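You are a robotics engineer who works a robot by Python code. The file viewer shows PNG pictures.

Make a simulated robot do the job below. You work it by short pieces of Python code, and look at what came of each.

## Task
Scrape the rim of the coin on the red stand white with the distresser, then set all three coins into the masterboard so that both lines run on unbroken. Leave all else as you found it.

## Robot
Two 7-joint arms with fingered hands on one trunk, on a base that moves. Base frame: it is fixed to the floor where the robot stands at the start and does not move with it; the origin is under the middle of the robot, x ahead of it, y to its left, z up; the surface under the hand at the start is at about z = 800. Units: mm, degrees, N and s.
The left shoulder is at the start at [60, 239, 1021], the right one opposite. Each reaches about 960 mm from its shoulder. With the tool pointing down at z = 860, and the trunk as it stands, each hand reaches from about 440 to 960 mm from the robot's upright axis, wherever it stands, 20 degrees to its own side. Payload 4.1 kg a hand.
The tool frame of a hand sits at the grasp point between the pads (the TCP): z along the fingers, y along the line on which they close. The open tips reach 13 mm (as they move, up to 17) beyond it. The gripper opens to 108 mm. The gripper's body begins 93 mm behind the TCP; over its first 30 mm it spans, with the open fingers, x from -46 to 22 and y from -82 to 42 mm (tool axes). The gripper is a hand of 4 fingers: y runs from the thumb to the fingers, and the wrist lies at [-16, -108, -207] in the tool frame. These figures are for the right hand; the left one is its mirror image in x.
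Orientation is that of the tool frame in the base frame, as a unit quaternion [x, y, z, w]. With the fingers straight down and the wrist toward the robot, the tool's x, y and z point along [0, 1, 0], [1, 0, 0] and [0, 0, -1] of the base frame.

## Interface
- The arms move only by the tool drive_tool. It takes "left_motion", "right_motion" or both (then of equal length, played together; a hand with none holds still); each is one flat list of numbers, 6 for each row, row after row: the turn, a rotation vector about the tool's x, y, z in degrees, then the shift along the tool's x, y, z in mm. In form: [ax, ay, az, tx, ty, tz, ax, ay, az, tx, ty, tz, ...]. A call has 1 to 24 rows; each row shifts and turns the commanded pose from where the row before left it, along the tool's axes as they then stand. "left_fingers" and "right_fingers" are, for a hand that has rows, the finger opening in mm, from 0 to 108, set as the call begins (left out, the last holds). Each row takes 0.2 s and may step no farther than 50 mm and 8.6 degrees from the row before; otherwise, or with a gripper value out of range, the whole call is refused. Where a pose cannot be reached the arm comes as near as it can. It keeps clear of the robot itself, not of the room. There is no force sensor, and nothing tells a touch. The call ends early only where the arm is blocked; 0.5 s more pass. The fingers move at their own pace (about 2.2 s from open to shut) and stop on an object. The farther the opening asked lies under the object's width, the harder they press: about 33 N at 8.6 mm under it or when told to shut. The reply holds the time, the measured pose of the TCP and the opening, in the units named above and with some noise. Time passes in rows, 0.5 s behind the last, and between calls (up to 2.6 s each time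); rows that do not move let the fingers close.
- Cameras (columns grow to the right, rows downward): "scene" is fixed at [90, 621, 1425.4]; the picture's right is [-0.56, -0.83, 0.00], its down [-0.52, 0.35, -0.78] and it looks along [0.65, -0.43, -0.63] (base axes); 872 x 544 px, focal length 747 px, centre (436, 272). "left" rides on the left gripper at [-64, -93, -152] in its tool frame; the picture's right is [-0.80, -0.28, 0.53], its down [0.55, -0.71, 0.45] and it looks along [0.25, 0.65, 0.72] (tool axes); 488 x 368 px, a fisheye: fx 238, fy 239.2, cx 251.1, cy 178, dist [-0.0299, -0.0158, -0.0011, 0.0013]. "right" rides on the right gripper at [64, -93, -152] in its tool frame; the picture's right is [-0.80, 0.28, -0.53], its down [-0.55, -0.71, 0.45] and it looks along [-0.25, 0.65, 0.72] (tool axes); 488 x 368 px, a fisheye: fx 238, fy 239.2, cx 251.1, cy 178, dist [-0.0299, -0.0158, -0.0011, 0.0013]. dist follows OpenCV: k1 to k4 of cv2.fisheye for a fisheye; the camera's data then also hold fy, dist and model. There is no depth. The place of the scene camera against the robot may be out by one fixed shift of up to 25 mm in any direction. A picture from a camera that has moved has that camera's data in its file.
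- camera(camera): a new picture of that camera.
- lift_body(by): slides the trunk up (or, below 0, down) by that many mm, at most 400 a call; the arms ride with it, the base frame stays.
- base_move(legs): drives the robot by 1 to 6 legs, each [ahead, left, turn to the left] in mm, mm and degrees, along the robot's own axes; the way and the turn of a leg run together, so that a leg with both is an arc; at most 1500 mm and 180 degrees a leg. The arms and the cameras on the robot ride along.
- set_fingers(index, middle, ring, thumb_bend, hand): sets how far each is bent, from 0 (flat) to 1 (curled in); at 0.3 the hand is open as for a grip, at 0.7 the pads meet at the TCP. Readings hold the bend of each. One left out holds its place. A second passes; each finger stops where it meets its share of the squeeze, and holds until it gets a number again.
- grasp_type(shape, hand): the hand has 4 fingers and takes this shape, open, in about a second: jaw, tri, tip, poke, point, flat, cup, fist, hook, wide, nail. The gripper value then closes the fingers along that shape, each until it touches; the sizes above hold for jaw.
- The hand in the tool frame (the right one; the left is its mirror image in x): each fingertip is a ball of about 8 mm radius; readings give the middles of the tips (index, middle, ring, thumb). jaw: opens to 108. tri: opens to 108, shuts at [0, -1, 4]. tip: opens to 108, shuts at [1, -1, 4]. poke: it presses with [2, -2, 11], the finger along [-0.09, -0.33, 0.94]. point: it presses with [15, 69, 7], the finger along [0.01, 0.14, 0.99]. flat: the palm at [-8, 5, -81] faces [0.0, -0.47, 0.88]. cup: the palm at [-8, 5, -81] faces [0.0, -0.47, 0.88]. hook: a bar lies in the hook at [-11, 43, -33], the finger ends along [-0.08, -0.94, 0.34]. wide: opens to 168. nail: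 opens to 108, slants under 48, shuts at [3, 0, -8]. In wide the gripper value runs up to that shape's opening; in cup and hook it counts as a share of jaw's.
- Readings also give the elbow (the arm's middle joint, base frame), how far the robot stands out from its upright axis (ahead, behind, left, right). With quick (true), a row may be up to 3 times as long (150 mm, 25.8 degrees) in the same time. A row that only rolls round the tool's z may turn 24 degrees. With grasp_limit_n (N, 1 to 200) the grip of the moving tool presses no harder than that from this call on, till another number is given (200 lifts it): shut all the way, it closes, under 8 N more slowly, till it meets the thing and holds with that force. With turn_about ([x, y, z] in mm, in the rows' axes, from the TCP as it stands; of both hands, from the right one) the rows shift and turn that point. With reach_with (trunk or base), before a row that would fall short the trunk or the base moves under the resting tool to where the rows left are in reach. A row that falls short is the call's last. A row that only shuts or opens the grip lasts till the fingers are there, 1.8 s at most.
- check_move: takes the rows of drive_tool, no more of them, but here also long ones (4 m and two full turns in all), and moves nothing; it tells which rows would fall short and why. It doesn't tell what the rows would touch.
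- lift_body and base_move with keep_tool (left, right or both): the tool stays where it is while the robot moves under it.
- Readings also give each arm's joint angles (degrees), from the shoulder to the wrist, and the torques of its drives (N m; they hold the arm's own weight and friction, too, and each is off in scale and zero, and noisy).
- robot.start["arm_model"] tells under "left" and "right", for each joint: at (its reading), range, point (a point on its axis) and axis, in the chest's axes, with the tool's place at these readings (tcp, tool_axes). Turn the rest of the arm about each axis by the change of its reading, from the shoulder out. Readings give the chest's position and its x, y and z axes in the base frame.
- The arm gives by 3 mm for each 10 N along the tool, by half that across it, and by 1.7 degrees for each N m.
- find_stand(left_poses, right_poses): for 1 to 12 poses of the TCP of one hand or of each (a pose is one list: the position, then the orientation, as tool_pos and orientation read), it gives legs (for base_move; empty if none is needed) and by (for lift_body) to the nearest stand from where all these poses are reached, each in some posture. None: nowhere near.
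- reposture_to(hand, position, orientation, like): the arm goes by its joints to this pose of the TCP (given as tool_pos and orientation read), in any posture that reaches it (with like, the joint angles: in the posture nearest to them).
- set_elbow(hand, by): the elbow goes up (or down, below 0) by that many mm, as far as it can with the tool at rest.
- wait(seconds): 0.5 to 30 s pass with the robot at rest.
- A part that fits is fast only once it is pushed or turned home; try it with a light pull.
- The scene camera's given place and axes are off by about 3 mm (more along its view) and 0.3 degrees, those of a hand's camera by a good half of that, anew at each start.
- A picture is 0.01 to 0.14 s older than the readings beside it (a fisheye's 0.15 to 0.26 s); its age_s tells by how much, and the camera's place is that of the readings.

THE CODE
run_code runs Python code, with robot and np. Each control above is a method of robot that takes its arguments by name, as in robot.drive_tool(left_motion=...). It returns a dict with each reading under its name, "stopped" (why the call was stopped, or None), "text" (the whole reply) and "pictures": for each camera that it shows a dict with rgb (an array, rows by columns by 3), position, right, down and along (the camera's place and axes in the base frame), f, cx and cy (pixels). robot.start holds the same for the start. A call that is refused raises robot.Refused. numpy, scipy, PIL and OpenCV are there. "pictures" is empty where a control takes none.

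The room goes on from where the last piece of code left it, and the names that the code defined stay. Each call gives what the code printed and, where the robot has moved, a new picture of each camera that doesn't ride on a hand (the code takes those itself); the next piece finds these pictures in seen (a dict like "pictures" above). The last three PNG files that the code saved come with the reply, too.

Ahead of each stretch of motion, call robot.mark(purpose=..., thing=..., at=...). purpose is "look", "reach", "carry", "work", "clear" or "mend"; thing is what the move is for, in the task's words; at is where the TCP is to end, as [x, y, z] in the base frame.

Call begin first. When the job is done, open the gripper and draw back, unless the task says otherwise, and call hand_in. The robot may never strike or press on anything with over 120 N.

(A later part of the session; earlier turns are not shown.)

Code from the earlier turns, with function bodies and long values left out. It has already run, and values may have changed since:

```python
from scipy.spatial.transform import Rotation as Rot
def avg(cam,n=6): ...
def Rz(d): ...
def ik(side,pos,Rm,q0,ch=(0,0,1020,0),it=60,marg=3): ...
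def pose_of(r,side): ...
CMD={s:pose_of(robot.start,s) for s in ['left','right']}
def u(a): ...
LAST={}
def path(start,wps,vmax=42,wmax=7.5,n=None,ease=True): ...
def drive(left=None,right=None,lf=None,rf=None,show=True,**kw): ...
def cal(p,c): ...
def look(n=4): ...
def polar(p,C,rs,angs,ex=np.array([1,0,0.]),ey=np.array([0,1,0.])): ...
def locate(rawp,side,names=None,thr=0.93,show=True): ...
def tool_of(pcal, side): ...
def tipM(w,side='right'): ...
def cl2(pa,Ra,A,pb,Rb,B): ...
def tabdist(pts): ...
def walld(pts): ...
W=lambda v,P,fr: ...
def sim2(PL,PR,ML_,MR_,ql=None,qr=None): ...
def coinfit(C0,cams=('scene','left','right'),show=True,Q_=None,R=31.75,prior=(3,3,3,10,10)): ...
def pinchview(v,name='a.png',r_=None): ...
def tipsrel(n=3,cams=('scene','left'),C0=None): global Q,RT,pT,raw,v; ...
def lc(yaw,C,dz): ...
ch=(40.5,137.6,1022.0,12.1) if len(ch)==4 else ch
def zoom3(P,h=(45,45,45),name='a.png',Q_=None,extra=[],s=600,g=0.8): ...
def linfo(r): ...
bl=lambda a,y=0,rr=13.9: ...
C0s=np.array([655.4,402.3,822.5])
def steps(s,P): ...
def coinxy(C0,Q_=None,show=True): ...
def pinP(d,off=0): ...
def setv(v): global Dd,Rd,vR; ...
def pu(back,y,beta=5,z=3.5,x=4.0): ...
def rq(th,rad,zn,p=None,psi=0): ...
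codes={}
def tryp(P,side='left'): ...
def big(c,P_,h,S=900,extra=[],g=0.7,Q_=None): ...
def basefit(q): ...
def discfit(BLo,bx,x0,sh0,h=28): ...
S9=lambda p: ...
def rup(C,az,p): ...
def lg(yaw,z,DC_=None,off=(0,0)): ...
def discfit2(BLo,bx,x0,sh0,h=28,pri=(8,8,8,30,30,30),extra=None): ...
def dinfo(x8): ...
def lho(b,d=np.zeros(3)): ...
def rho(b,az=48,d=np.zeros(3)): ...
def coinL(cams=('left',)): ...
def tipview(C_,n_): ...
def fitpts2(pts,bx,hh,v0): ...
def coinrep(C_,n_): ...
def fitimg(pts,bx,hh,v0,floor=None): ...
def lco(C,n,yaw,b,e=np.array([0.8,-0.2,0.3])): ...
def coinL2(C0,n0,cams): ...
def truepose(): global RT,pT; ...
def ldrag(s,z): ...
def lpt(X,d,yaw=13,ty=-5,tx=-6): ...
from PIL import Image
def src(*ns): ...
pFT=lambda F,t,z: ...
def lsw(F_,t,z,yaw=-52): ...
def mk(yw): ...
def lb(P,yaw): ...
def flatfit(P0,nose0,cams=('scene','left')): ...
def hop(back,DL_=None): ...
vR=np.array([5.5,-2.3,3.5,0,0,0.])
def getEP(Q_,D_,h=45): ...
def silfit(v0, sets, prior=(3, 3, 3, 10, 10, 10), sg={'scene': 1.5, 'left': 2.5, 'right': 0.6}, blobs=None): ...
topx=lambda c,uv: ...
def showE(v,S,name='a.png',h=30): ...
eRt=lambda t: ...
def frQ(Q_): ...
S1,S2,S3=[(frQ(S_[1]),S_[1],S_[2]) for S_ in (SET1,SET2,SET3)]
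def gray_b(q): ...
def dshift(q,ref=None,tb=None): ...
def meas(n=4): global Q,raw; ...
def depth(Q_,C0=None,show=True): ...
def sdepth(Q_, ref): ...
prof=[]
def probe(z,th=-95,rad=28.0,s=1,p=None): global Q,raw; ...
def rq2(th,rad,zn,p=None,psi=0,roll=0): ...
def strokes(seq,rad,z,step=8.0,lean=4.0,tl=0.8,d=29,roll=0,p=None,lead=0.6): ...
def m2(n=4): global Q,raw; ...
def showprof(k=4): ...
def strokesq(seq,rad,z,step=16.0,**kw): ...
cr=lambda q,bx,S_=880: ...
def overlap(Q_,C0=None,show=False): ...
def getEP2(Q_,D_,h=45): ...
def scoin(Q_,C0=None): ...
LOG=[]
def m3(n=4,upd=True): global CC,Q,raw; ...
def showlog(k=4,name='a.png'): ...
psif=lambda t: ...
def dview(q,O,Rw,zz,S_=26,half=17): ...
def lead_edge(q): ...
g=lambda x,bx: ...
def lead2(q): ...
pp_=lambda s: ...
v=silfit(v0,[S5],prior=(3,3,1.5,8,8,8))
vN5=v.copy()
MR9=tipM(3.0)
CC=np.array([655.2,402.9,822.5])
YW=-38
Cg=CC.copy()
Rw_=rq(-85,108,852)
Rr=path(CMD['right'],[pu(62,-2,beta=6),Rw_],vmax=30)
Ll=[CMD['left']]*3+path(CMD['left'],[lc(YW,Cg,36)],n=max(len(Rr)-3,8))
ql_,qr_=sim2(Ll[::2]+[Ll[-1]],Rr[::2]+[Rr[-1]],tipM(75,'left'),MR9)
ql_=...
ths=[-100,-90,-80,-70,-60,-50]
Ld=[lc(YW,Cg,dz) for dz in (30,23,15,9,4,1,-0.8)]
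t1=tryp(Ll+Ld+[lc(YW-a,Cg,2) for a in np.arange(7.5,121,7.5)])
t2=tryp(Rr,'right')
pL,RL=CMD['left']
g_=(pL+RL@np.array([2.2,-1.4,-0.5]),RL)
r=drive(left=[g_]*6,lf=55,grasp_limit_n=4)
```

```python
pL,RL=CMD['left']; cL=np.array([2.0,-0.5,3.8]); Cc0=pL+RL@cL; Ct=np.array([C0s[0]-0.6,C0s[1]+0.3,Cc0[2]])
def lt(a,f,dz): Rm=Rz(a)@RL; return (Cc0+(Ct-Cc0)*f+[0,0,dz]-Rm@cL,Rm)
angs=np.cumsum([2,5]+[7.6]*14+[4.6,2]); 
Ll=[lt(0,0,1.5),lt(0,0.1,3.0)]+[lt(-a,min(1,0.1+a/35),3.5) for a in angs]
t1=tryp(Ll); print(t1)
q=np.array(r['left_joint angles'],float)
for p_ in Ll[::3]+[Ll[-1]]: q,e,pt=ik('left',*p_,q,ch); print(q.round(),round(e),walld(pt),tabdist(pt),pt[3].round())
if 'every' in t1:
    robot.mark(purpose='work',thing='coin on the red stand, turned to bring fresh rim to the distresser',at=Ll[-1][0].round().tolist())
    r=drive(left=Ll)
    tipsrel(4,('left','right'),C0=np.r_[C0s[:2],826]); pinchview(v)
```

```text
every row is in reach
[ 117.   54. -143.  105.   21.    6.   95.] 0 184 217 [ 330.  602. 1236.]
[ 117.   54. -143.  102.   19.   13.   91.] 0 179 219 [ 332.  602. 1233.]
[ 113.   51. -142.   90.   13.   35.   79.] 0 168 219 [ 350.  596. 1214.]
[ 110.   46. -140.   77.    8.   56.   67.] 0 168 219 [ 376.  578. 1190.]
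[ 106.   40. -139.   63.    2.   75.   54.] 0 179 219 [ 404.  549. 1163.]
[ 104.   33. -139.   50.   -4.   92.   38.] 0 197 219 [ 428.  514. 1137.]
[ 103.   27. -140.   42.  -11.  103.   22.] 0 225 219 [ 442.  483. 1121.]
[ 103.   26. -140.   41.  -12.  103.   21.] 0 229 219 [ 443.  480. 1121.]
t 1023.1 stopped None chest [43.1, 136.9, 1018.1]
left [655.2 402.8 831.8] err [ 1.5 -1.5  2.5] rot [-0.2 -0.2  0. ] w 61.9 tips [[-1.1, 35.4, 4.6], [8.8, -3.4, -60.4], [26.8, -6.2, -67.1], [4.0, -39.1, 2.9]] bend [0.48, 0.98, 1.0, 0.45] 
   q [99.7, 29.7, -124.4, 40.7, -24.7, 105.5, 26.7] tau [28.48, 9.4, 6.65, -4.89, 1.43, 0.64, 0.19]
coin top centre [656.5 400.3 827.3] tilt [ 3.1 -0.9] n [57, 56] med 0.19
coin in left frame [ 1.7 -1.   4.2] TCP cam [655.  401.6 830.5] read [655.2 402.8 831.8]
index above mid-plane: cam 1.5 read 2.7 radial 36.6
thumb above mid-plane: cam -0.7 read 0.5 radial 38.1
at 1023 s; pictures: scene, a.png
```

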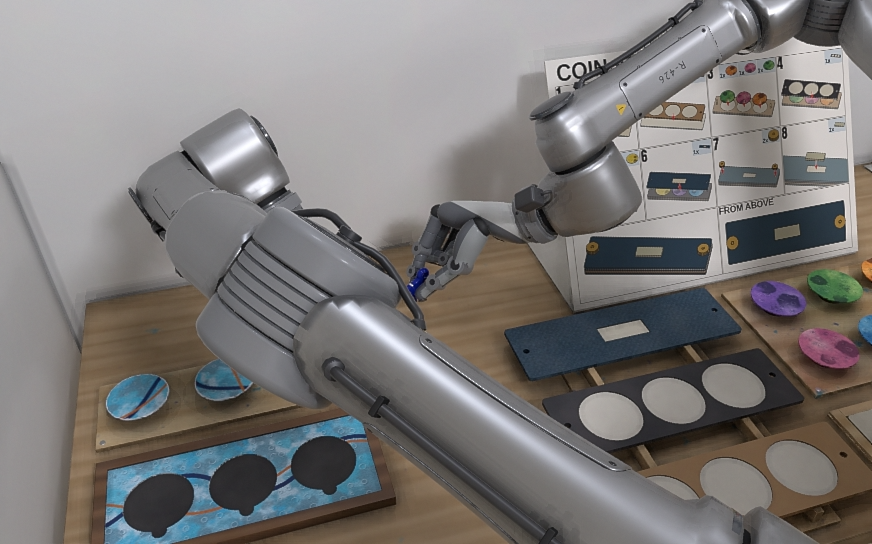

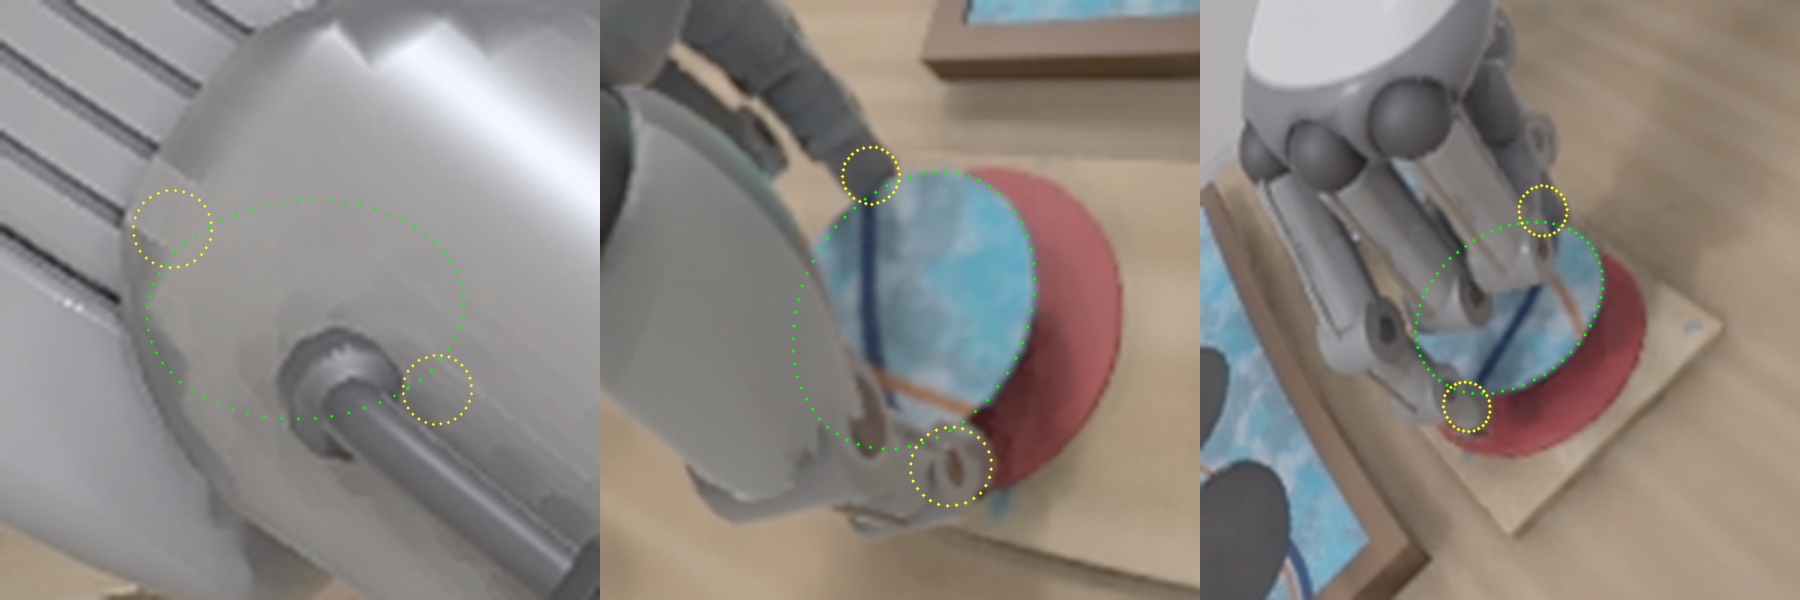

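```python
pL,RL=CMD['left']; Ldown=(pL+[-0.6,1.2,-4.0],RL)
CC=np.array([655.8,401.8,822.5]); TH=-70
Rr=path(CMD['right'],[rq(-76,62,834),rq(TH,42,825),rq(TH,36,823.5)],vmax=14,wmax=5)
Ll=[(pL+[-0.3,0.6,-2],RL),Ldown]
_=sim2([pose_of(r,'left')],Rr[-5::2],tipM(62,'left'),MR9)
robot.mark(purpose='reach',thing='rim of the coin on the red stand',at=Rr[-1][0].round().tolist())
r=drive(Ll,Rr)
raw,Q=look(8); frR=frQ(Q); D_=W(vR,np.zeros((1,3)),frR)[0]
S6=(frR,dict(Q),{'right':getEP(Q,D_)['right']}); showE(vR,S6); zoom3(CC,(45,60,60),'b.png'); print(lead2(Q['right']),overlap(Q))
```

```text
0 e 0 0 m 9 28 hh 54.7 curl thumb env -0.7 coinR 29.6 table card 92 tab 222 wall 219 arms 327
1 e 0 0 m 9 31 hh 42.4 curl thumb env -0.7 coinR 16.2 plank card 82 tab 222 wall 219 arms 311
2 e 0 0 m 9 32 hh 36.0 curl thumb env -0.7 coinR 8.7 plank card 83 tab 222 wall 219 arms 301
t 1025.2 stopped None chest [44.2, 136.3, 1017.5]
left [655.2 404.4 827.6] err [ 2.1 -1.1  2.3] rot [-0.2 -0.2  0. ] w 61.9 tips [[-1.1, 35.4, 4.6], [8.8, -3.4, -60.4], [26.8, -6.2, -67.1], [4.0, -39.1, 2.9]] bend [0.48, 0.98, 1.0, 0.45] 
   q [99.4, 29.7, -124.4, 40.9, -24.9, 105.1, 26.6] tau [27.78, 8.69, 6.94, -5.36, 1.49, 0.6, 0.07]
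right [677.6 345.1 825.7] err [-2.2  1.3  0.7] rot [-0.   0.3  0.2] w 1.7 tips [[1.6, 7.8, 4.0], [-8.8, -1.8, -63.0], [-26.7, -5.4, -71.6], [0.8, -7.4, 3.1]] bend [0.7, 1.0, 1.0, 0.69] 
   q [104.6, 41.4, -107.3, 93.7, -130.6, 17.6, -56.9] tau [31.05, 5.18, 6.71, -2.99, -0.01, -0.38, -0.02]
217.88 (np.float64(0.38), -69, array([654.3, 401.8, 825.2]))
at 1025 s; pictures: scene, a.png, b.png
```

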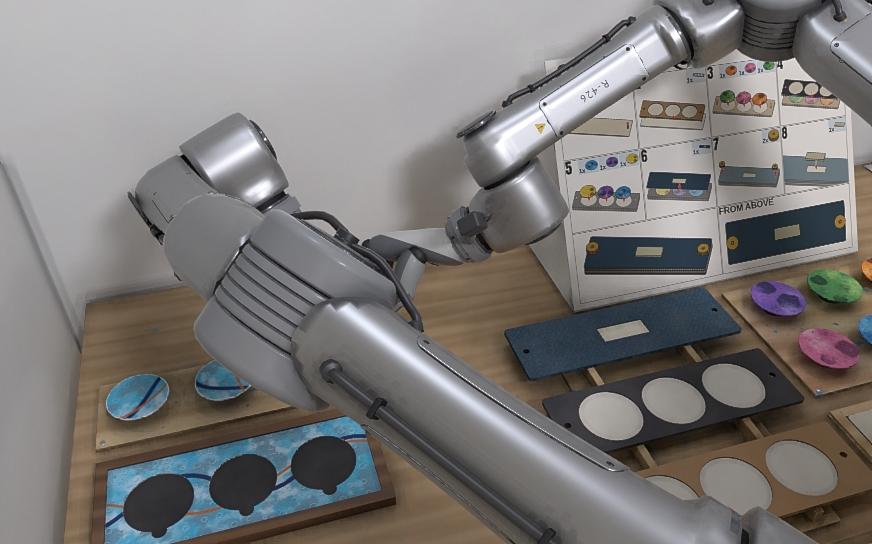

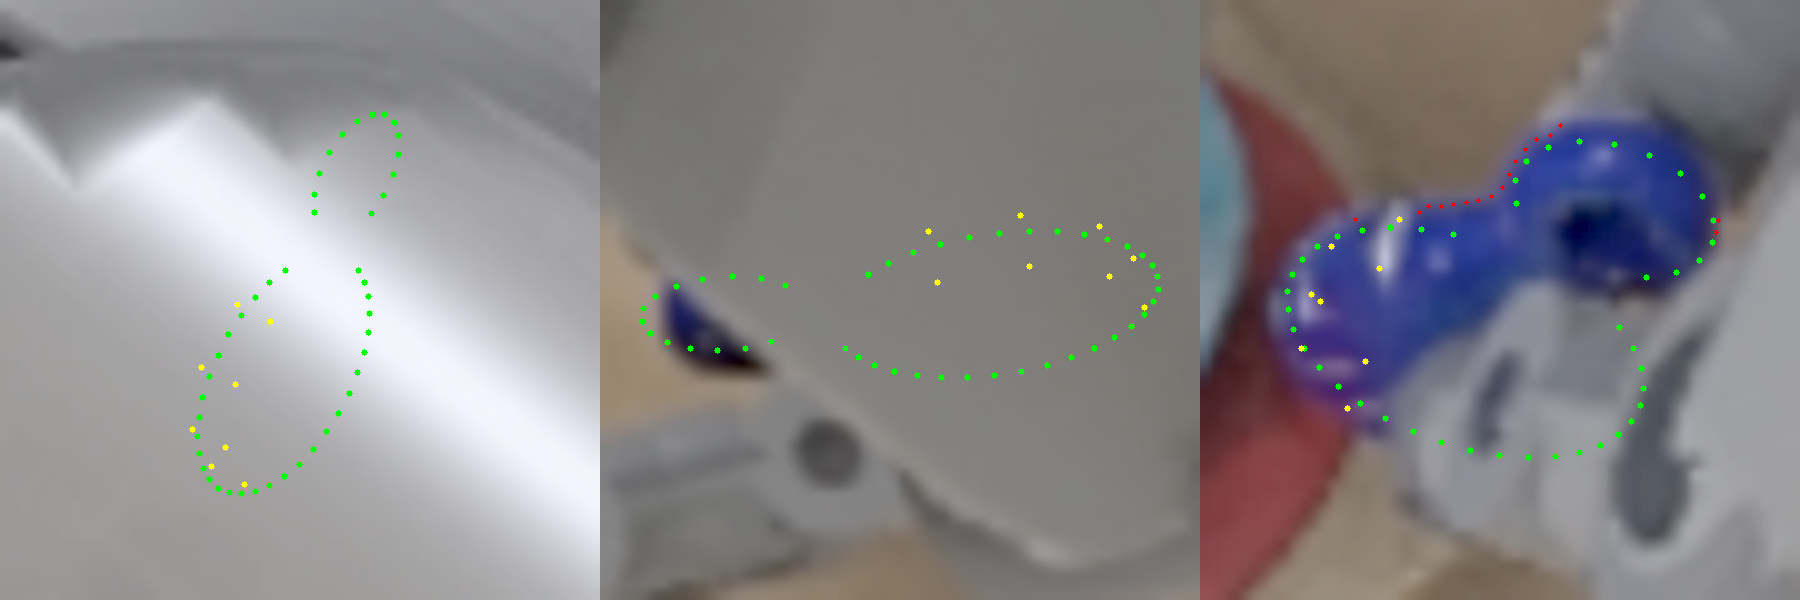

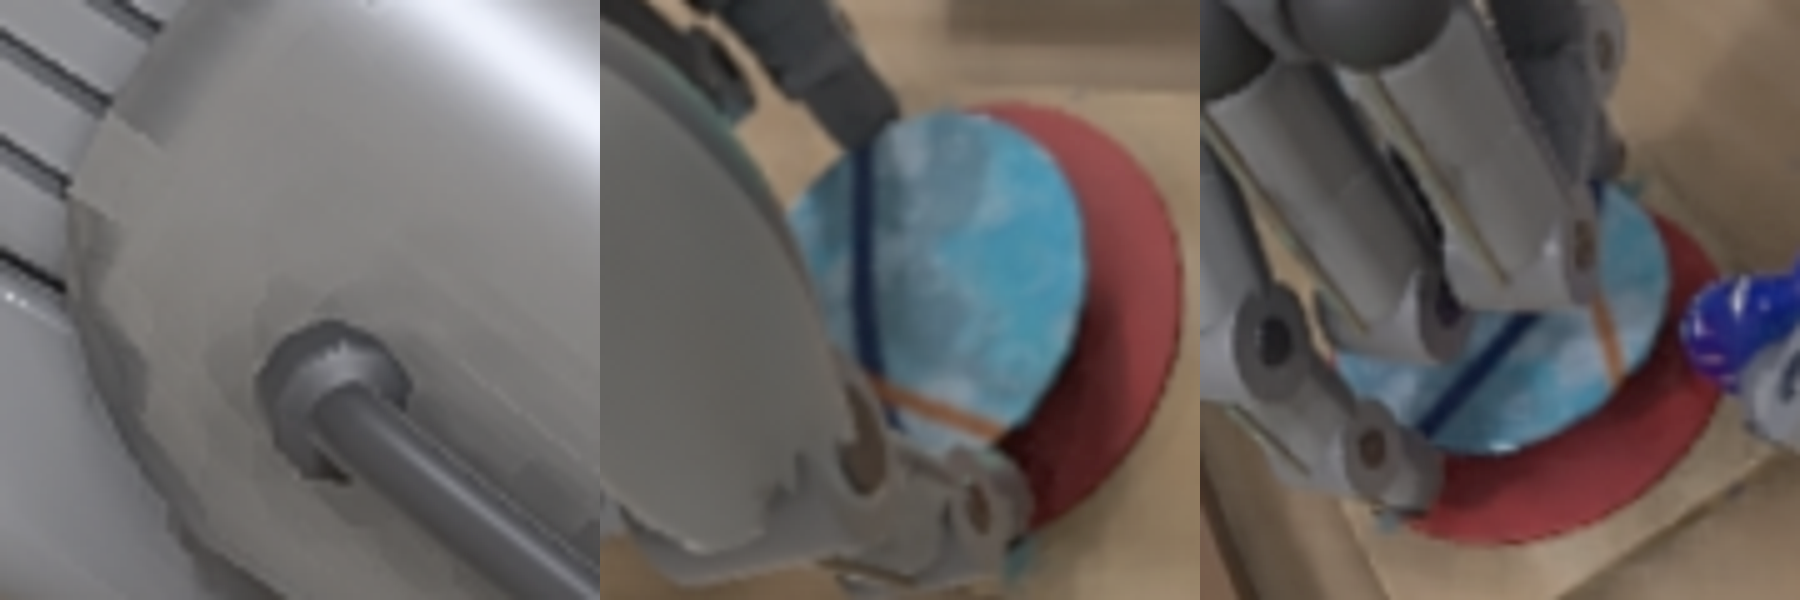

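```python
def ovl(Q_,C0=None):
    # signed overlap of the disc's leading edge over the rim in the right picture (mm); seated: about 2.2
    q=Q_['right']; C0=CC+[0,0,1] if C0 is None else C0
    c=coinfit(C0,('right',),prior=(5,5,1.0,0.01,0.01),show=False,Q_=Q_); c=coinfit(c[:3],('right',),prior=(5,5,1.0,0.01,0.01),show=False,Q_=Q_)[:3]
    D=W(vR,np.zeros((1,3)),frQ(Q_))[0]; th=np.degrees(np.arctan2(*(D-c)[[1,0]]))
    angs=th+np.arange(-12,12.1,1.0); rs=np.arange(26,44,0.05); im=polar(q,c,rs,angs); b=(im[...,2]-np.maximum(im[...,0],im[...,1]))/(im[...,2]+15)
    out=[rs[np.argmax(row>0.33)] if (row>0.33).any() else 44 for row in b]
    out=np.convolve(out,np.ones(3)/3,'valid'); return round(31.75-out.min(),2),round(th),c.round(1)
print([ (ovl(q_,np.array([653.5,405,823.5]))[0],overlap(q_,np.array([653.5,405,823.5]))[0]) for _,_,q_ in prof]); print('S3',ovl(S3[1],np.array([654,403,823.5])))
g0=ovl(Q); print(g0, 'disc centre from coin',np.linalg.norm((W(vR,np.zeros((1,3)),frR)[0]-g0[2])[:2])-15)
```

```text
[(np.float64(1.15), np.float64(1.02)), (np.float64(1.15), np.float64(0.98)), (np.float64(2.38), np.float64(2.3)), (np.float64(0.3), np.float64(0.37)), (np.float64(2.25), np.float64(2.2)), (np.float64(2.37), np.float64(2.12)), (np.float64(2.7), np.float64(2.5)), (np.float64(2.42), np.float64(2.13))]
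S3 (np.float64(-2.18), -95, array([654.4, 402.6, 824.3]))
(np.float64(-4.25), -69, array([654.3, 401.8, 825.1])) disc centre from coin 37.22014712389267
at 1025 s; pictures: none, as the robot has not moved
```

```python
def m4(n=4,C0=None):
    global raw,Q
    raw={c:avg(c,n) for c in ('right','left')}; Q={c:cal(raw[c],c) for c in raw}; ov=ovl(Q,C0); r=LAST['r']
    pl_,Rl_=tool_of(Q['left'],'left'); cl_=coinfit(pl_+Rl_@np.array([1.7,-1,3.2]),('left',),prior=(4,4,0.01,0.01,0.01),show=False)[:3]
    print('ovl',ov,'lead',lead2(Q['right']),'coin in left',((cl_-pl_)@Rl_).round(1),'w',r['left_gripper_width'],r['left_fingertips'][0],r['left_fingertips'][3],'wrist',r['right_joint torques'][4:]); LOG.append((ov,dict(Q))); return ov[0]
def showlog2(k=4,name='a.png'):
    ims=[]
    for ov,q_ in LOG[-k:]:
        N_=W(vR,bl(-54,0,15)[None],frQ(q_))[0]; ims.append(np.vstack([big('right',N_,36,450,Q_=q_)[0],big('left',CC,60,450,Q_=q_)[0]]))
    Image.fromarray(np.hstack(ims)).save(name)
robot.mark(purpose='work',thing='rim of the coin on the red stand',at=rq(TH,29,823.3)[0].round().tolist())
Ldown=(Ldown[0]+[0,0,-0.5],RL); m4(3)
r=drive([Ldown],[rq(TH+3,33,823.3),rq(TH+4,31,823.3),rq(TH+2,29.8,823.3),rq(TH,29.0,823.3)],show=False); m4(); showlog2(2)
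```

```text
ovl (np.float64(-4.23), -69, array([654.3, 401.8, 825.2])) lead 217.88 coin in left [ 2.2 -0.1  3.2] w 61.9 [-1.1, 35.4, 4.6] [4.0, -39.1, 2.9] wrist [-0.01, -0.38, -0.02]
ovl (np.float64(1.33), -70, array([655.5, 405.5, 822.3])) lead 218.12 coin in left [ 1.  -0.2  3.2] w 62.0 [-1.1, 35.4, 4.6] [4.0, -39.1, 2.9] wrist [0.12, -1.14, -0.02]
at 1027 s; pictures: scene, a.png
```

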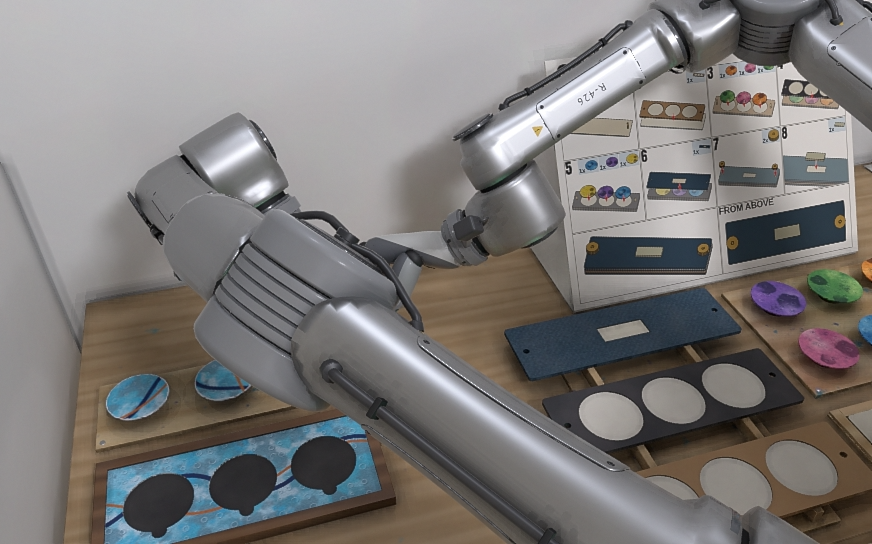

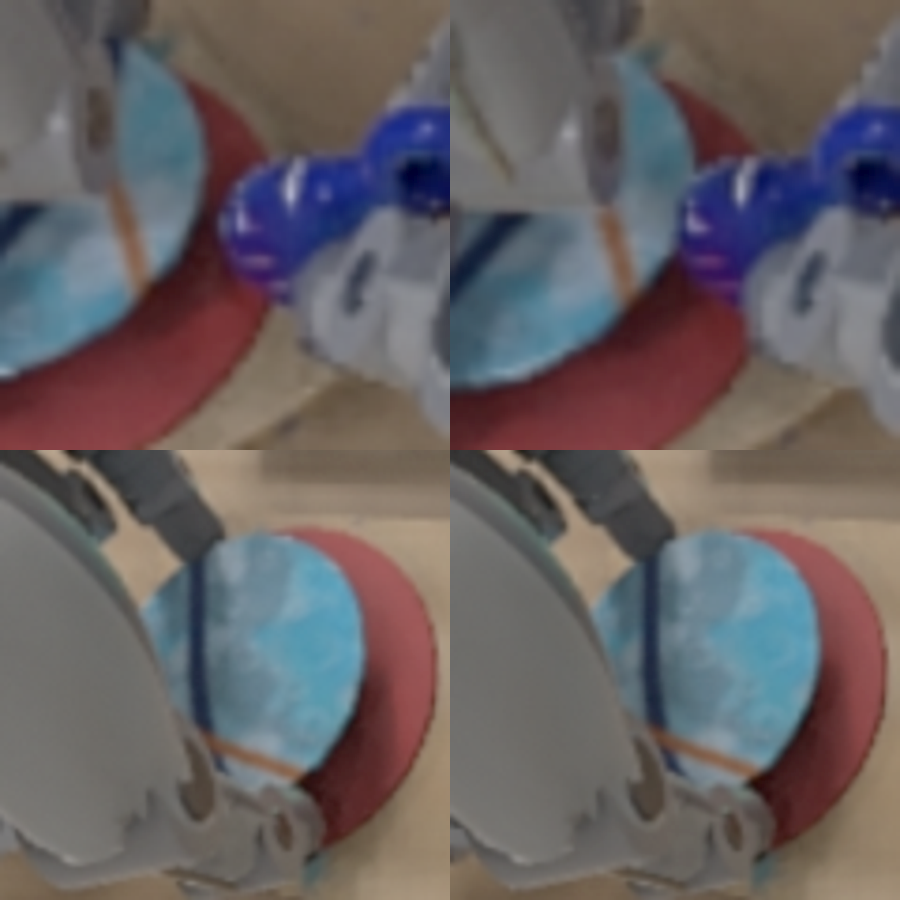

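```python
Lz=lambda dz:(Ldown[0]+[0,0,dz],RL)
ths=[TH+3,TH+6,TH+9,TH+6,TH+3,TH]
r=drive([Lz(z) for z in (0.25,0.5,0.75,1.0,1.2,1.3)],[rq(t,29.0,823.3) for t in ths],show=False); m4(); showlog2(2)
```

```text
ovl (np.float64(0.8), -75, array([656. , 410.2, 814.3])) lead 217.75 coin in left [-0.6  1.7  3.3] w 57.9 [0.3, 34.9, 5.5] [4.3, -36.6, 3.4] wrist [0.11, -1.2, -0.04]
at 1028 s; pictures: scene, a.png
```

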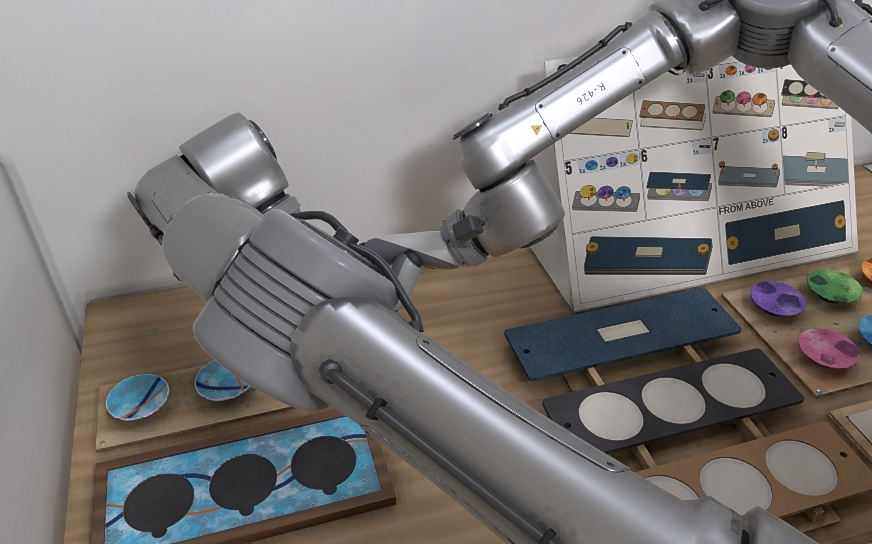

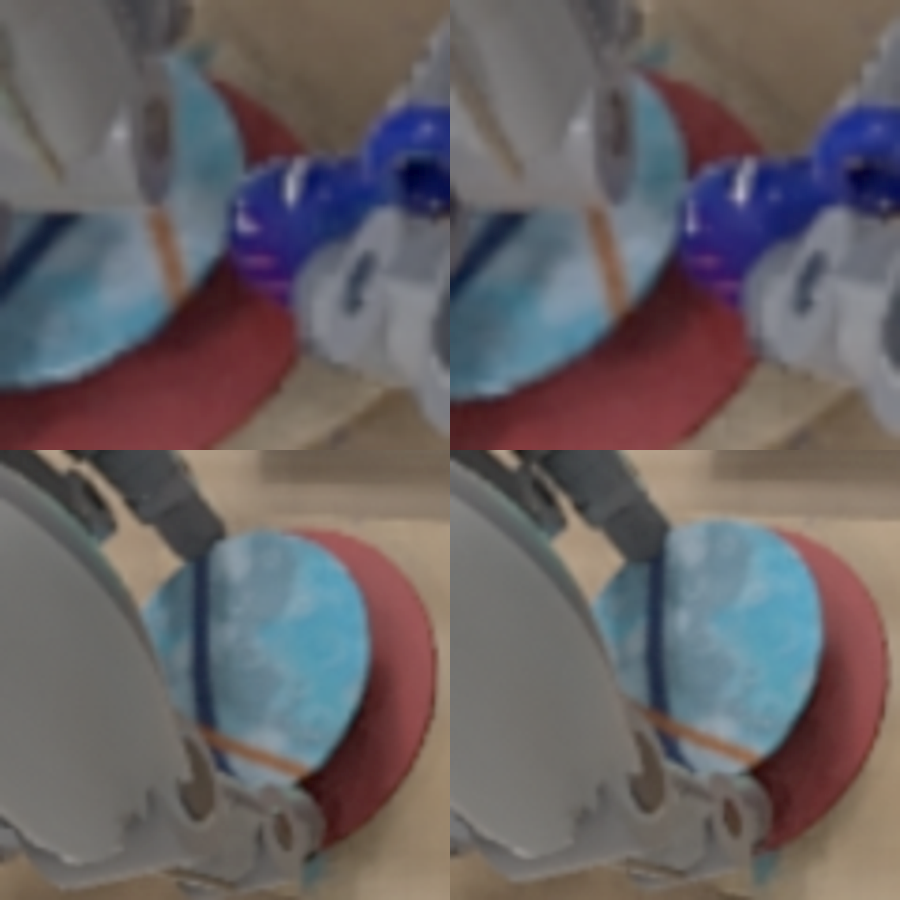

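```python
raw,Q=look(6)
for c in ('left','right'): Q[c]=locate(raw[c],c)
v=coinfit(np.array([655.5,406,824.]),cams=('left','right'),prior=(4,4,4,15,15)); v=coinfit(v[:3],cams=('left','right'),prior=(4,4,4,15,15))
pT,RT=tool_of(Q['left'],'left'); B=Rot.from_rotvec(np.radians([v[3],v[4],0])).as_matrix(); cm=v[:3]-B[:,2]; r=LAST['r']
print('coin in left',RT.T@(cm-pT),'normal',(B[:,2]@RT).round(2),pT)
for nm,i in (('index',0),('thumb',3)):
    t_=pT+RT@np.array(r['left_fingertips'][i]); print(nm,'above mid-plane %.1f radial %.1f'%((t_-cm)@B[:,2],np.linalg.norm(t_-cm)))
ring=np.array([v[:3]+31.75*(B@u(a)) for a in range(0,360,6)])
Image.fromarray(np.hstack([big(c,v[:3],62,900,extra=[(ring,(0,255,0))])[0] for c in ('left','right')])).save('a.png')
```

```text
left n 8 rms 0.24 corr [-1.3  0.7 -0.3 -0.2 -0.   0. ]
right n 7 rms 0.18 corr [ 1.3  0.2  0.9 -0.1  0.1  0.1]
coin top centre [652.4 403.7 823.9] tilt [ 2.2 -0.9] n [61, 39] med 0.24
coin top centre [652.3 403.4 823.8] tilt [ 1.1 -1.2] n [60, 39] med 0.19
coin in left [-0.6  1.4  4.7] normal [ 0.   0.1 -1. ] [653.9 403.5 827.4]
index above mid-plane 0.7 radial 33.5
thumb above mid-plane -0.5 radial 38.4
at 1028 s; pictures: a.png
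```

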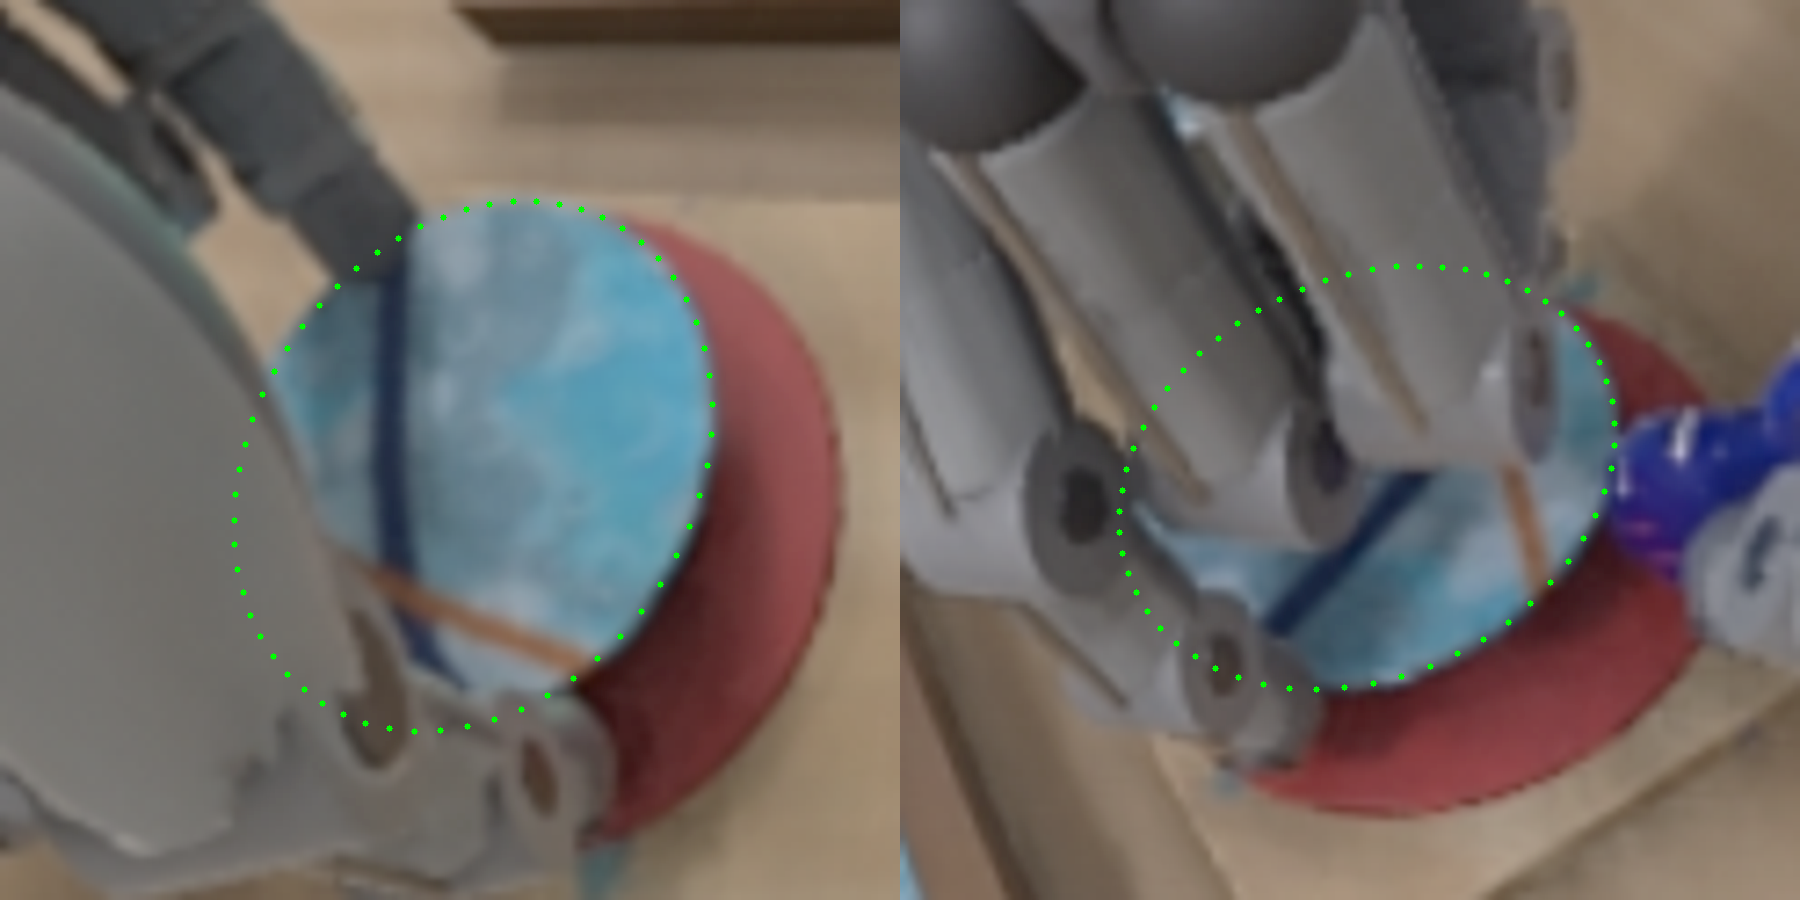

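```python
import re
for k in range(445,530):
    t=codes[k]
    ls=[l.strip()[:170] for l in t.split('\n') if ('drive(' in l or 'robot.mark' in l or 'grasp_type' in l or l.startswith('P=') or l.startswith('P+='))]
    if any('drive(' in l for l in ls): print(k,' | '.join(re.sub(r'at=.*','',l).replace('robot.mark(purpose=','').replace(',show=False','') for l in ls)[:230])
```

```text
445 'carry',thing='coin on the red stand, to the right hand', | r=robot.grasp_type(shape='tri',hand='right'); LAST['r']=r; print(r['left_gripper_width']) | r=drive(Ll+[LH2]*3,Rr+[rin(62),rin(54),rin(48)],rf=26)
446 'reach',thing='coin from the red stand, by its faces', | r=drive(right=[(p0+R0_[:,2]*b,R0_) for b in (6,16,27,36,41)],rf=15,grasp_limit_n=5) | r=drive(right=[CMD['right']]*3,rf=0,grasp_limit_n=5)
447 r=drive(right=[CMD['right']],rf=0,grasp_limit_n=12) | 'clear',thing='coin, now in the right hand', | r=drive(left=[CMD['left']]*2,lf=82) | r=drive(left=[(p0-R0_[:,2]*a+R0_[:,0]*b,R0_) for a,b in ((4,3),(12,10),(20,22),(26,34),(28,
448 r=drive(right=[CMD['right']],rf=0,grasp_limit_n=11); print(r['right_fingertips'])
451 'reach',thing='distresser', | r=drive(left=Ll) | r=robot.grasp_type(shape='nail',hand='left'); LAST['r']=r | r=drive(left=[lpick(z) for z in (837,834,830,825,820,815,811,809)],lf=42)
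452 r=drive(left=[G(z) for z in (804,800.5,798.3)]); print(r['left_tool_pos'],r['left_fingertips']) | r=drive(left=[G(798.3)]*6,lf=0,grasp_limit_n=6); print(r['left_tool_pos'],r['left_gripper_width'],r['left_fingertips']) | 'carry',th
455 'mend',thing='distresser, caught only by its top edge', | r=drive(left=[G(z) for z in (819,812,808.5,807)]); print(r['left_tool_pos'],r['left_gripper_width']) | r=drive(left=[G(z) for z in (807,806.5,804,801.5,800.0)],lf=37); prin
456 r=drive(left=[G(799.1)]); print(r['left_tool_pos']) | r=drive(left=[G(799.1)]*5,lf=0,grasp_limit_n=8); print(r['left_tool_pos'],r['left_gripper_width'],r['left_fingertips']) | r=drive(left=[G(799.6)]*3,lf=0,grasp_limit_n=12); prin
459 r=drive(Ll,Rr)
460 'work',thing='rim of the coin from the red stand, scraped with the distresser', | P=[lflat(-3,52,-1.3),lflat(-8,49.3,-2),lflat(-14,47.8,-2),lflat(-18,47.2,-2)]+[lflat(ph,47.2,-2) for ph in (-12,-4,4,12,18,12,4,-4)] | r=drive(left=
461 P=[lflat(ph,47.4,-1.2) for ph in (-12,-18)] | P+=[lflat(ph,47.4,-1.0) for ph in (-10,-1,8,17,26)] | r=drive(left=P); status(r,['right'])
463 'mend',thing='distresser, tipped in the nails, steadied on the red post', | r=drive(Ll,Rr)
464 'work',thing='rim of the coin from the red stand, drawn along the distresser', | r=drive(Ll,Rr); rRfree=r
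465 P=[rcoin(-122,4.0,826.8),rcoin(-128,1.6,826.8),rcoin(-136,0.2,826.8),rcoin(-140,-0.4,826.8)] | P+=[rcoin(a,-0.4,826.8) for a in (-132,-123,-114,-105,-113,-122,-131,-140,-132,-123)] | r=drive(right=P,rf=0,grasp_limit_n=24); status(
466 P=[rcoin(-131,-1.2,827.2),rcoin(-139,-1.8,827.2)] | P+=[rcoin(-100,-1.9,827.2)] | r=drive(right=P); status(r,['left']); print((pose_of(r,'right')[0]-CMD['right'][0]-eR3)@u(-100))
472 P=[(p0+4*u(-100)+[0,0,1],RRs2)]+path((p0+4*u(-100)+[0,0,1],RRs2),[(np.array([622,328,856.]),RRs2),(np.array([572,340,905.]),RRs2),Gv],vmax=26) | 'look',thing='rim of the coin from the red stand', | r=drive(right=P,rf=0,grasp_limit
485 'reach',thing='notch of the distresser, with the rim of the coin from the red stand', | r=drive(right=P,rf=0,grasp_limit_n=14)
488 P=[rv2(50,4),rv2(50,1.5),rv2(50,0),rv2(50,-1.2),rv2(50,-2.0),rv2(50,-2.0)] | 'work',thing='rim of the coin from the red stand, in a notch of the distresser', | r=drive(right=P,rf=0,grasp_limit_n=14)
489 r=drive(right=stroke(lat,-2.0),rf=0,grasp_limit_n=14); p,Rm=pose_of(r,'right')
490 r=drive(right=stroke(-2.0,-3.2,amp=12,st=6,cyc=3),rf=0,grasp_limit_n=14); p,Rm=pose_of(r,'right')
492 r=drive(right=P,rf=0,grasp_limit_n=14); p,Rm=pose_of(r,'right')
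493 r=drive(right=[rv2(p,-3.2,0.3) for p in ps],rf=0,grasp_limit_n=14); p,Rm=pose_of(r,'right')
494 'work',thing='distresser, to the edge of the red post for the rim of the coin', | r=drive(left=PLs,right=PRs)
496 P=[rv2(51,g,0.6,EL) for g in (4,1,-1,-2.2)]+stroke(0.6,-2.4,amp=12,st=6,elev=EL)+stroke(-0.4,-2.6,amp=12,st=6,elev=EL) | 'work',thing='rim of the coin from the red stand, in a notch of the distresser', | r=drive(right=P,rf=0,grasp
497 P=[rv2(51,g,l,EL) for g,l in ((-0.5,-0.4),(1.5,-0.8),(2.5,-1.6),(2.5,-2.1),(2,-2.1))] | r=drive(right=P,rf=0,grasp_limit_n=14); rec('back')
498 P=[rv2(51,g,-1.0,EL) for g in (2,1.2,0.3,-0.6,-1.4,-1.8)]; P[0]=(P[0][0],Slerp([0,1],Rot.from_matrix([CMD['right'][1],P[0][1]]))(0.6).as_matrix()) | r=drive(right=P,rf=0,grasp_limit_n=14); rec('in')
499 P=[rv2(52,-2.6,-0.6,EL)]+stroke(-0.5,-3.3,amp=12,st=6,p0=53,elev=EL,cyc=2) | r=drive(right=P,rf=0,grasp_limit_n=14); rec('seated')
500 P=[] | r=drive(right=P,rf=0,grasp_limit_n=14,quick=True); rec('brisk')
501 P=[rv2(53,-4.0,-1.3,EL),rv2(53,-4.8,-1.3,EL)]+stroke(-1.3,-5.4,amp=12,st=6,p0=53,elev=EL,cyc=2) | r=drive(right=P,rf=0,grasp_limit_n=22); rec('hard')
503 'work',thing='distresser, held free for the rim of the coin', | r=drive(left=PLs,right=PRs)
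505 P=[rv2(53,g,-1.0,EL) for g in (2.5,2,1,0,-0.8,-1.2)]; sl=Slerp([0,1],Rot.from_matrix([CMD['right'][1],P[0][1]])); P[0]=(P[0][0],sl(0.5).as_matrix()) | 'work',thing='rim of the coin from the red stand, in a notch of the distresser'
506 P=[rv2(53,g,-0.8,EL) for g in (-0.3,-1.0,-1.7,-2.3,-2.6)] | r=drive(right=P,rf=0,grasp_limit_n=16); pl,Rl=pose_of(r,'left'); NN=pl+Rl@NNl; rec('air seat')
507 P=[rv2(p,-3.0,-0.9,EL) for p in (57,61,64,60,55,50,45,40,37,41,46,51,53)] | r=drive(right=P,rf=0,grasp_limit_n=16); pl,Rl=pose_of(r,'left'); NN_=NN.copy(); rec('air 1'); print(r['left_fingertips'])
508 P=[rv2(p,-2.8,-0.9,EL) for p in (58,64,58,51,44,37,44,51,58,64,58,51,44,37,44,51,58,64,59,54)] | r=drive(right=P,rf=0,grasp_limit_n=16); pl,Rl=pose_of(r,'left'); rec('air 2'); print(r['left_fingertips'])
516 'mend',thing='distresser, that slipped onto the red post', | r=drive(left=PLs,right=PRs) | r=robot.grasp_type(shape='tri',hand='left'); LAST['r']=r | r=drive(left=[lg(YD,z) for z in (854,851,848,845,843,842)],lf=64,grasp_limit_n=5
518 P=[(np.r_[(l0[0]+dxy*f)[:2],z],l0[1]) for f,z in ((0.5,838),(1,833),(1,829.5),(1,827.6),(1,827.6))] | r=drive(left=P,lf=60,grasp_limit_n=4) | r=drive(left=[CMD['left']]*6,lf=36,grasp_limit_n=4)
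519 r=drive(left=[l0]*4,lf=30,grasp_limit_n=14); print(r['left_gripper_width'],r['left_fingertips']) | 'carry',thing='distresser', | r=drive(left=[(l0[0]+[0,0,z],l0[1]) for z in (2,5,8)])
521 'mend',thing='distresser, tilted between the fingers', | r=drive(left=[l0]*5,lf=14,grasp_limit_n=4)
523 r=drive(left=[(l0[0]+[0,0,z],l0[1]) for z in (2,3.5,4.5)],lf=10,grasp_limit_n=4); print(r['left_gripper_width'],r['left_fingertips']) | r=drive(left=[(l0[0]+[0,0,5],l0[1])]*5,lf=0,grasp_limit_n=5)
529 'carry',thing='coin from the red stand, back to its stand', | r=drive(left=PLs,right=PRs) | r=robot.grasp_type(shape='tip',hand='left'); LAST['r']=r | r=drive(left=PLs,right=PRs,lf=80)
at 1028 s; pictures: none, as the robot has not moved
```

```python
CC=np.array([652.5,403.5,822.5]); pL,RL=CMD['left']; c0=CMD['right']
Rw2=rq(-80,62,836)
robot.mark(purpose='clear',thing='coin on the red stand',at=(pL+[0,0,30]).round().tolist())
Rr=[(c0[0]+3*u(TH),c0[1])]+path((c0[0]+3*u(TH),c0[1]),[Rw2],n=4)
r=drive(left=[(pL+[0,0,-0.8],RL)]*5,right=Rr,lf=78,show=False); print(r['left_gripper_width'])
pL,RL=CMD['left']
Ll=[(pL+[0,0,6],RL),(pL+[0,0,18],RL)]+path((pL+[0,0,18],RL),[lc(-150,CC,34),lc(-100,CC+[-5,20,0],42),pinP(-45)],wmax=8.0)
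print(len(Ll),steps('left',Ll),tryp(Ll))
_=sim2(Ll[::3]+[Ll[-1]],[CMD['right']],tipM(78,'left'),MR9)
raw,Q=look(3); zoom3(CC,(45,60,70),'b.png')
```

```text
82.1
17 (np.float64(7.4), np.float64(12.0)) every row is in reach
0 e 0 0 m 9 27 hh 46.3 curl thumb env 6.3 coinR 27.6 table card 103 tab 221 wall 217 arms 320
1 e 0 0 m 11 27 hh 59.9 curl thumb env 27.0 coinR 27.6 table card 103 tab 250 wall 205 arms 339
2 e 0 0 m 24 27 hh 56.2 index thumb env 33.5 coinR 27.6 table card 103 tab 255 wall 171 arms 374
3 e 0 0 m 26 27 hh 54.1 index thumb env 34.2 coinR 27.6 table card 103 tab 257 wall 143 arms 398
4 e 0 0 m 26 27 hh 65.3 index thumb env 33.5 coinM 27.6 table card 103 tab 246 wall 117 arms 428
5 e 0 0 m 25 27 hh 92.2 index thumb env 29.9 frame 27.6 table card 103 tab 228 wall 95 arms 462
6 e 0 0 m 25 27 hh 96.5 index thumb env 28.7 frame 27.6 table card 103 tab 226 wall 93 arms 467
at 1030 s; pictures: scene, b.png
```

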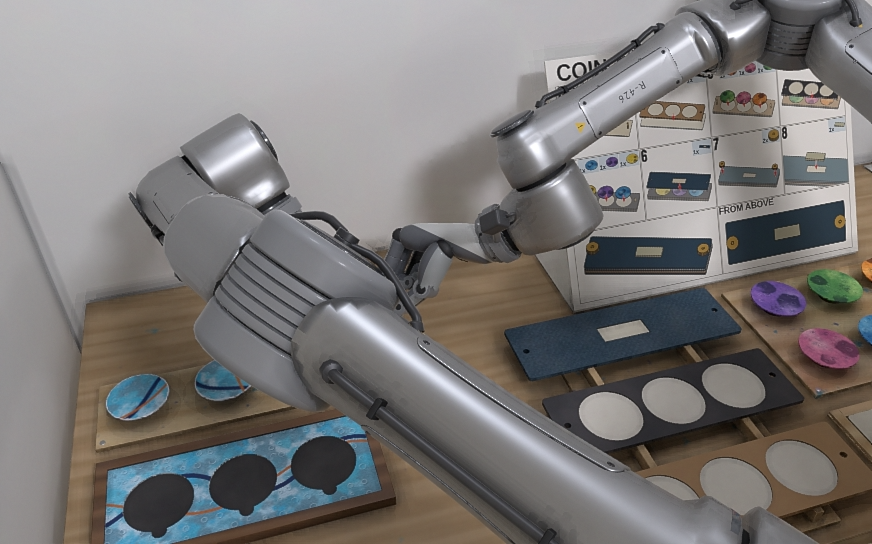

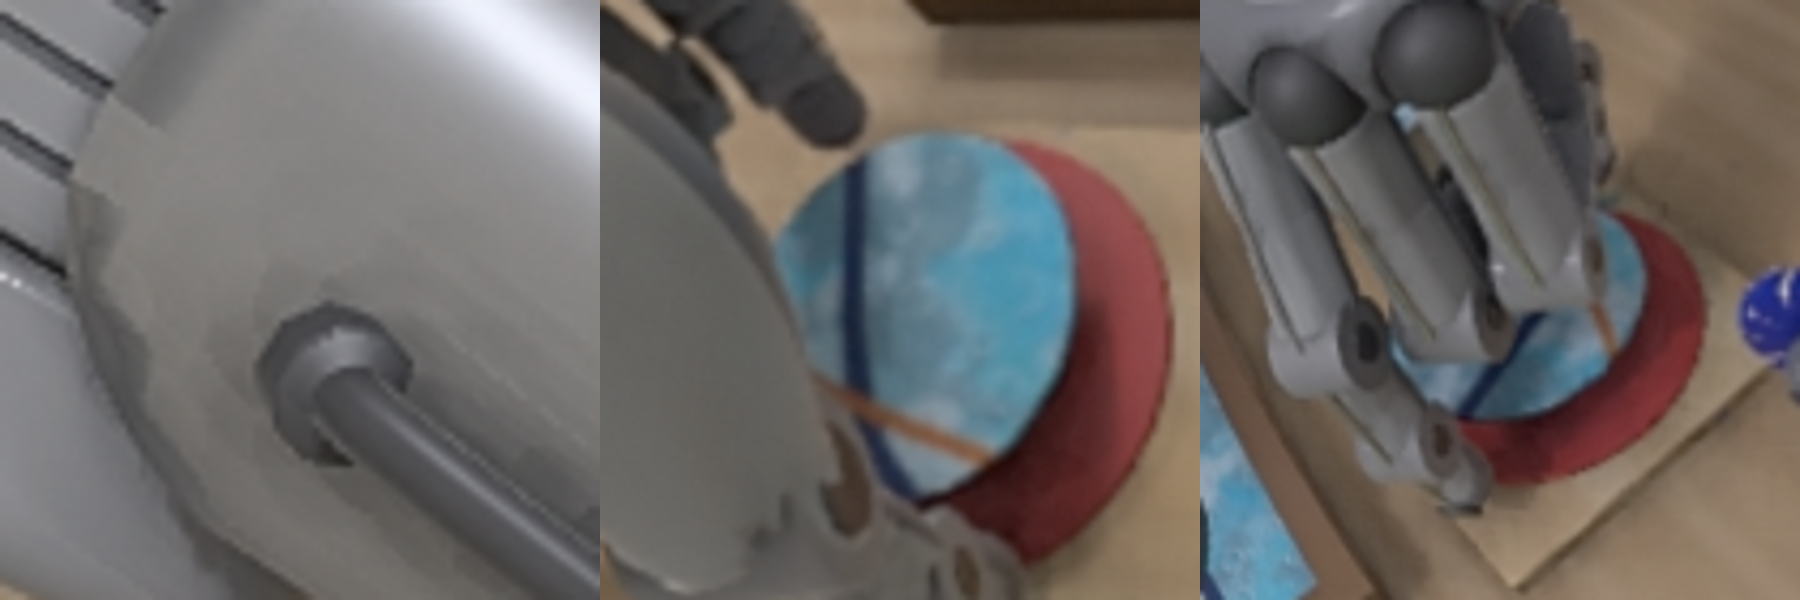

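```python
robot.mark(purpose='reach',thing='coin on the red stand, to hold it down',at=pinP(29)[0].round().tolist())
r=drive(left=Ll,right=[CMD['right']]*(len(Ll)-6)+path(CMD['right'],[rq(-95,50,829)],n=6),show=False)
r=robot.grasp_type(shape='point',hand='left'); LAST['r']=r
print(r['left_elbow'],r['left_joint angles'])
r=drive(left=[pinP(d) for d in (-38,-28,-18,-10,-6)],grasp_limit_n=200); linfo(r); rLfree=r
raw,Q=look(10); frR=frQ(Q); D_=W(vR,np.zeros((1,3)),frR)[0]; S7=(frR,dict(Q),getEP(Q,D_)); showE(vR,S7); zoom3(CC,(45,55,55),'b.png'); print(coinxy(CC),lead2(Q['right']))
```

```text
[295.5, 673.8, 1158.4] [101.6, 64.6, -124.4, 82.8, -0.6, 49.5, 93.2]
t 1037.6 stopped None chest [40.8, 137.3, 1018.2]
left [636.5 466.3 823.3] err [ 1.  -1.5  0.7] rot [-0.3 -0.4 -0.2] w 0.0 tips [[-15.4, 68.1, -0.1], [10.5, -8.2, -60.8], [27.3, -11.2, -68.7], [-11.1, 33.6, -29.7]] bend [0.28, 0.99, 1.0, 0.99] 
   q [97.1, 63.4, -123.2, 82.4, -0.2, 47.2, 90.2] tau [23.93, 6.5, 10.15, -2.98, 1.29, 0.05, 0.15]
   ball [655.  400.6 838.2] F [-0.5 -0.3 -0.2] bend 0.28 tcp [636.5 466.3 823.3]
scene [651.9 402. ] {'navy': [-160.6, -20.7, -0.8, 37.8], 'orange': [-86.0, -18.1, 25.8, 45.1]}
left [652.4 403.5] {'navy': [-160.2, -44.8, 30.9, 92.9], 'orange': [-85.9, 91.7]}
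right [653.1 404.6] {'navy': [-161.9, 0.9, 29.2, 35.2], 'orange': [-86.1, 25.2]}
[652.4 403.5 822.5] 218.3
at 1038 s; pictures: scene, a.png, b.png
```

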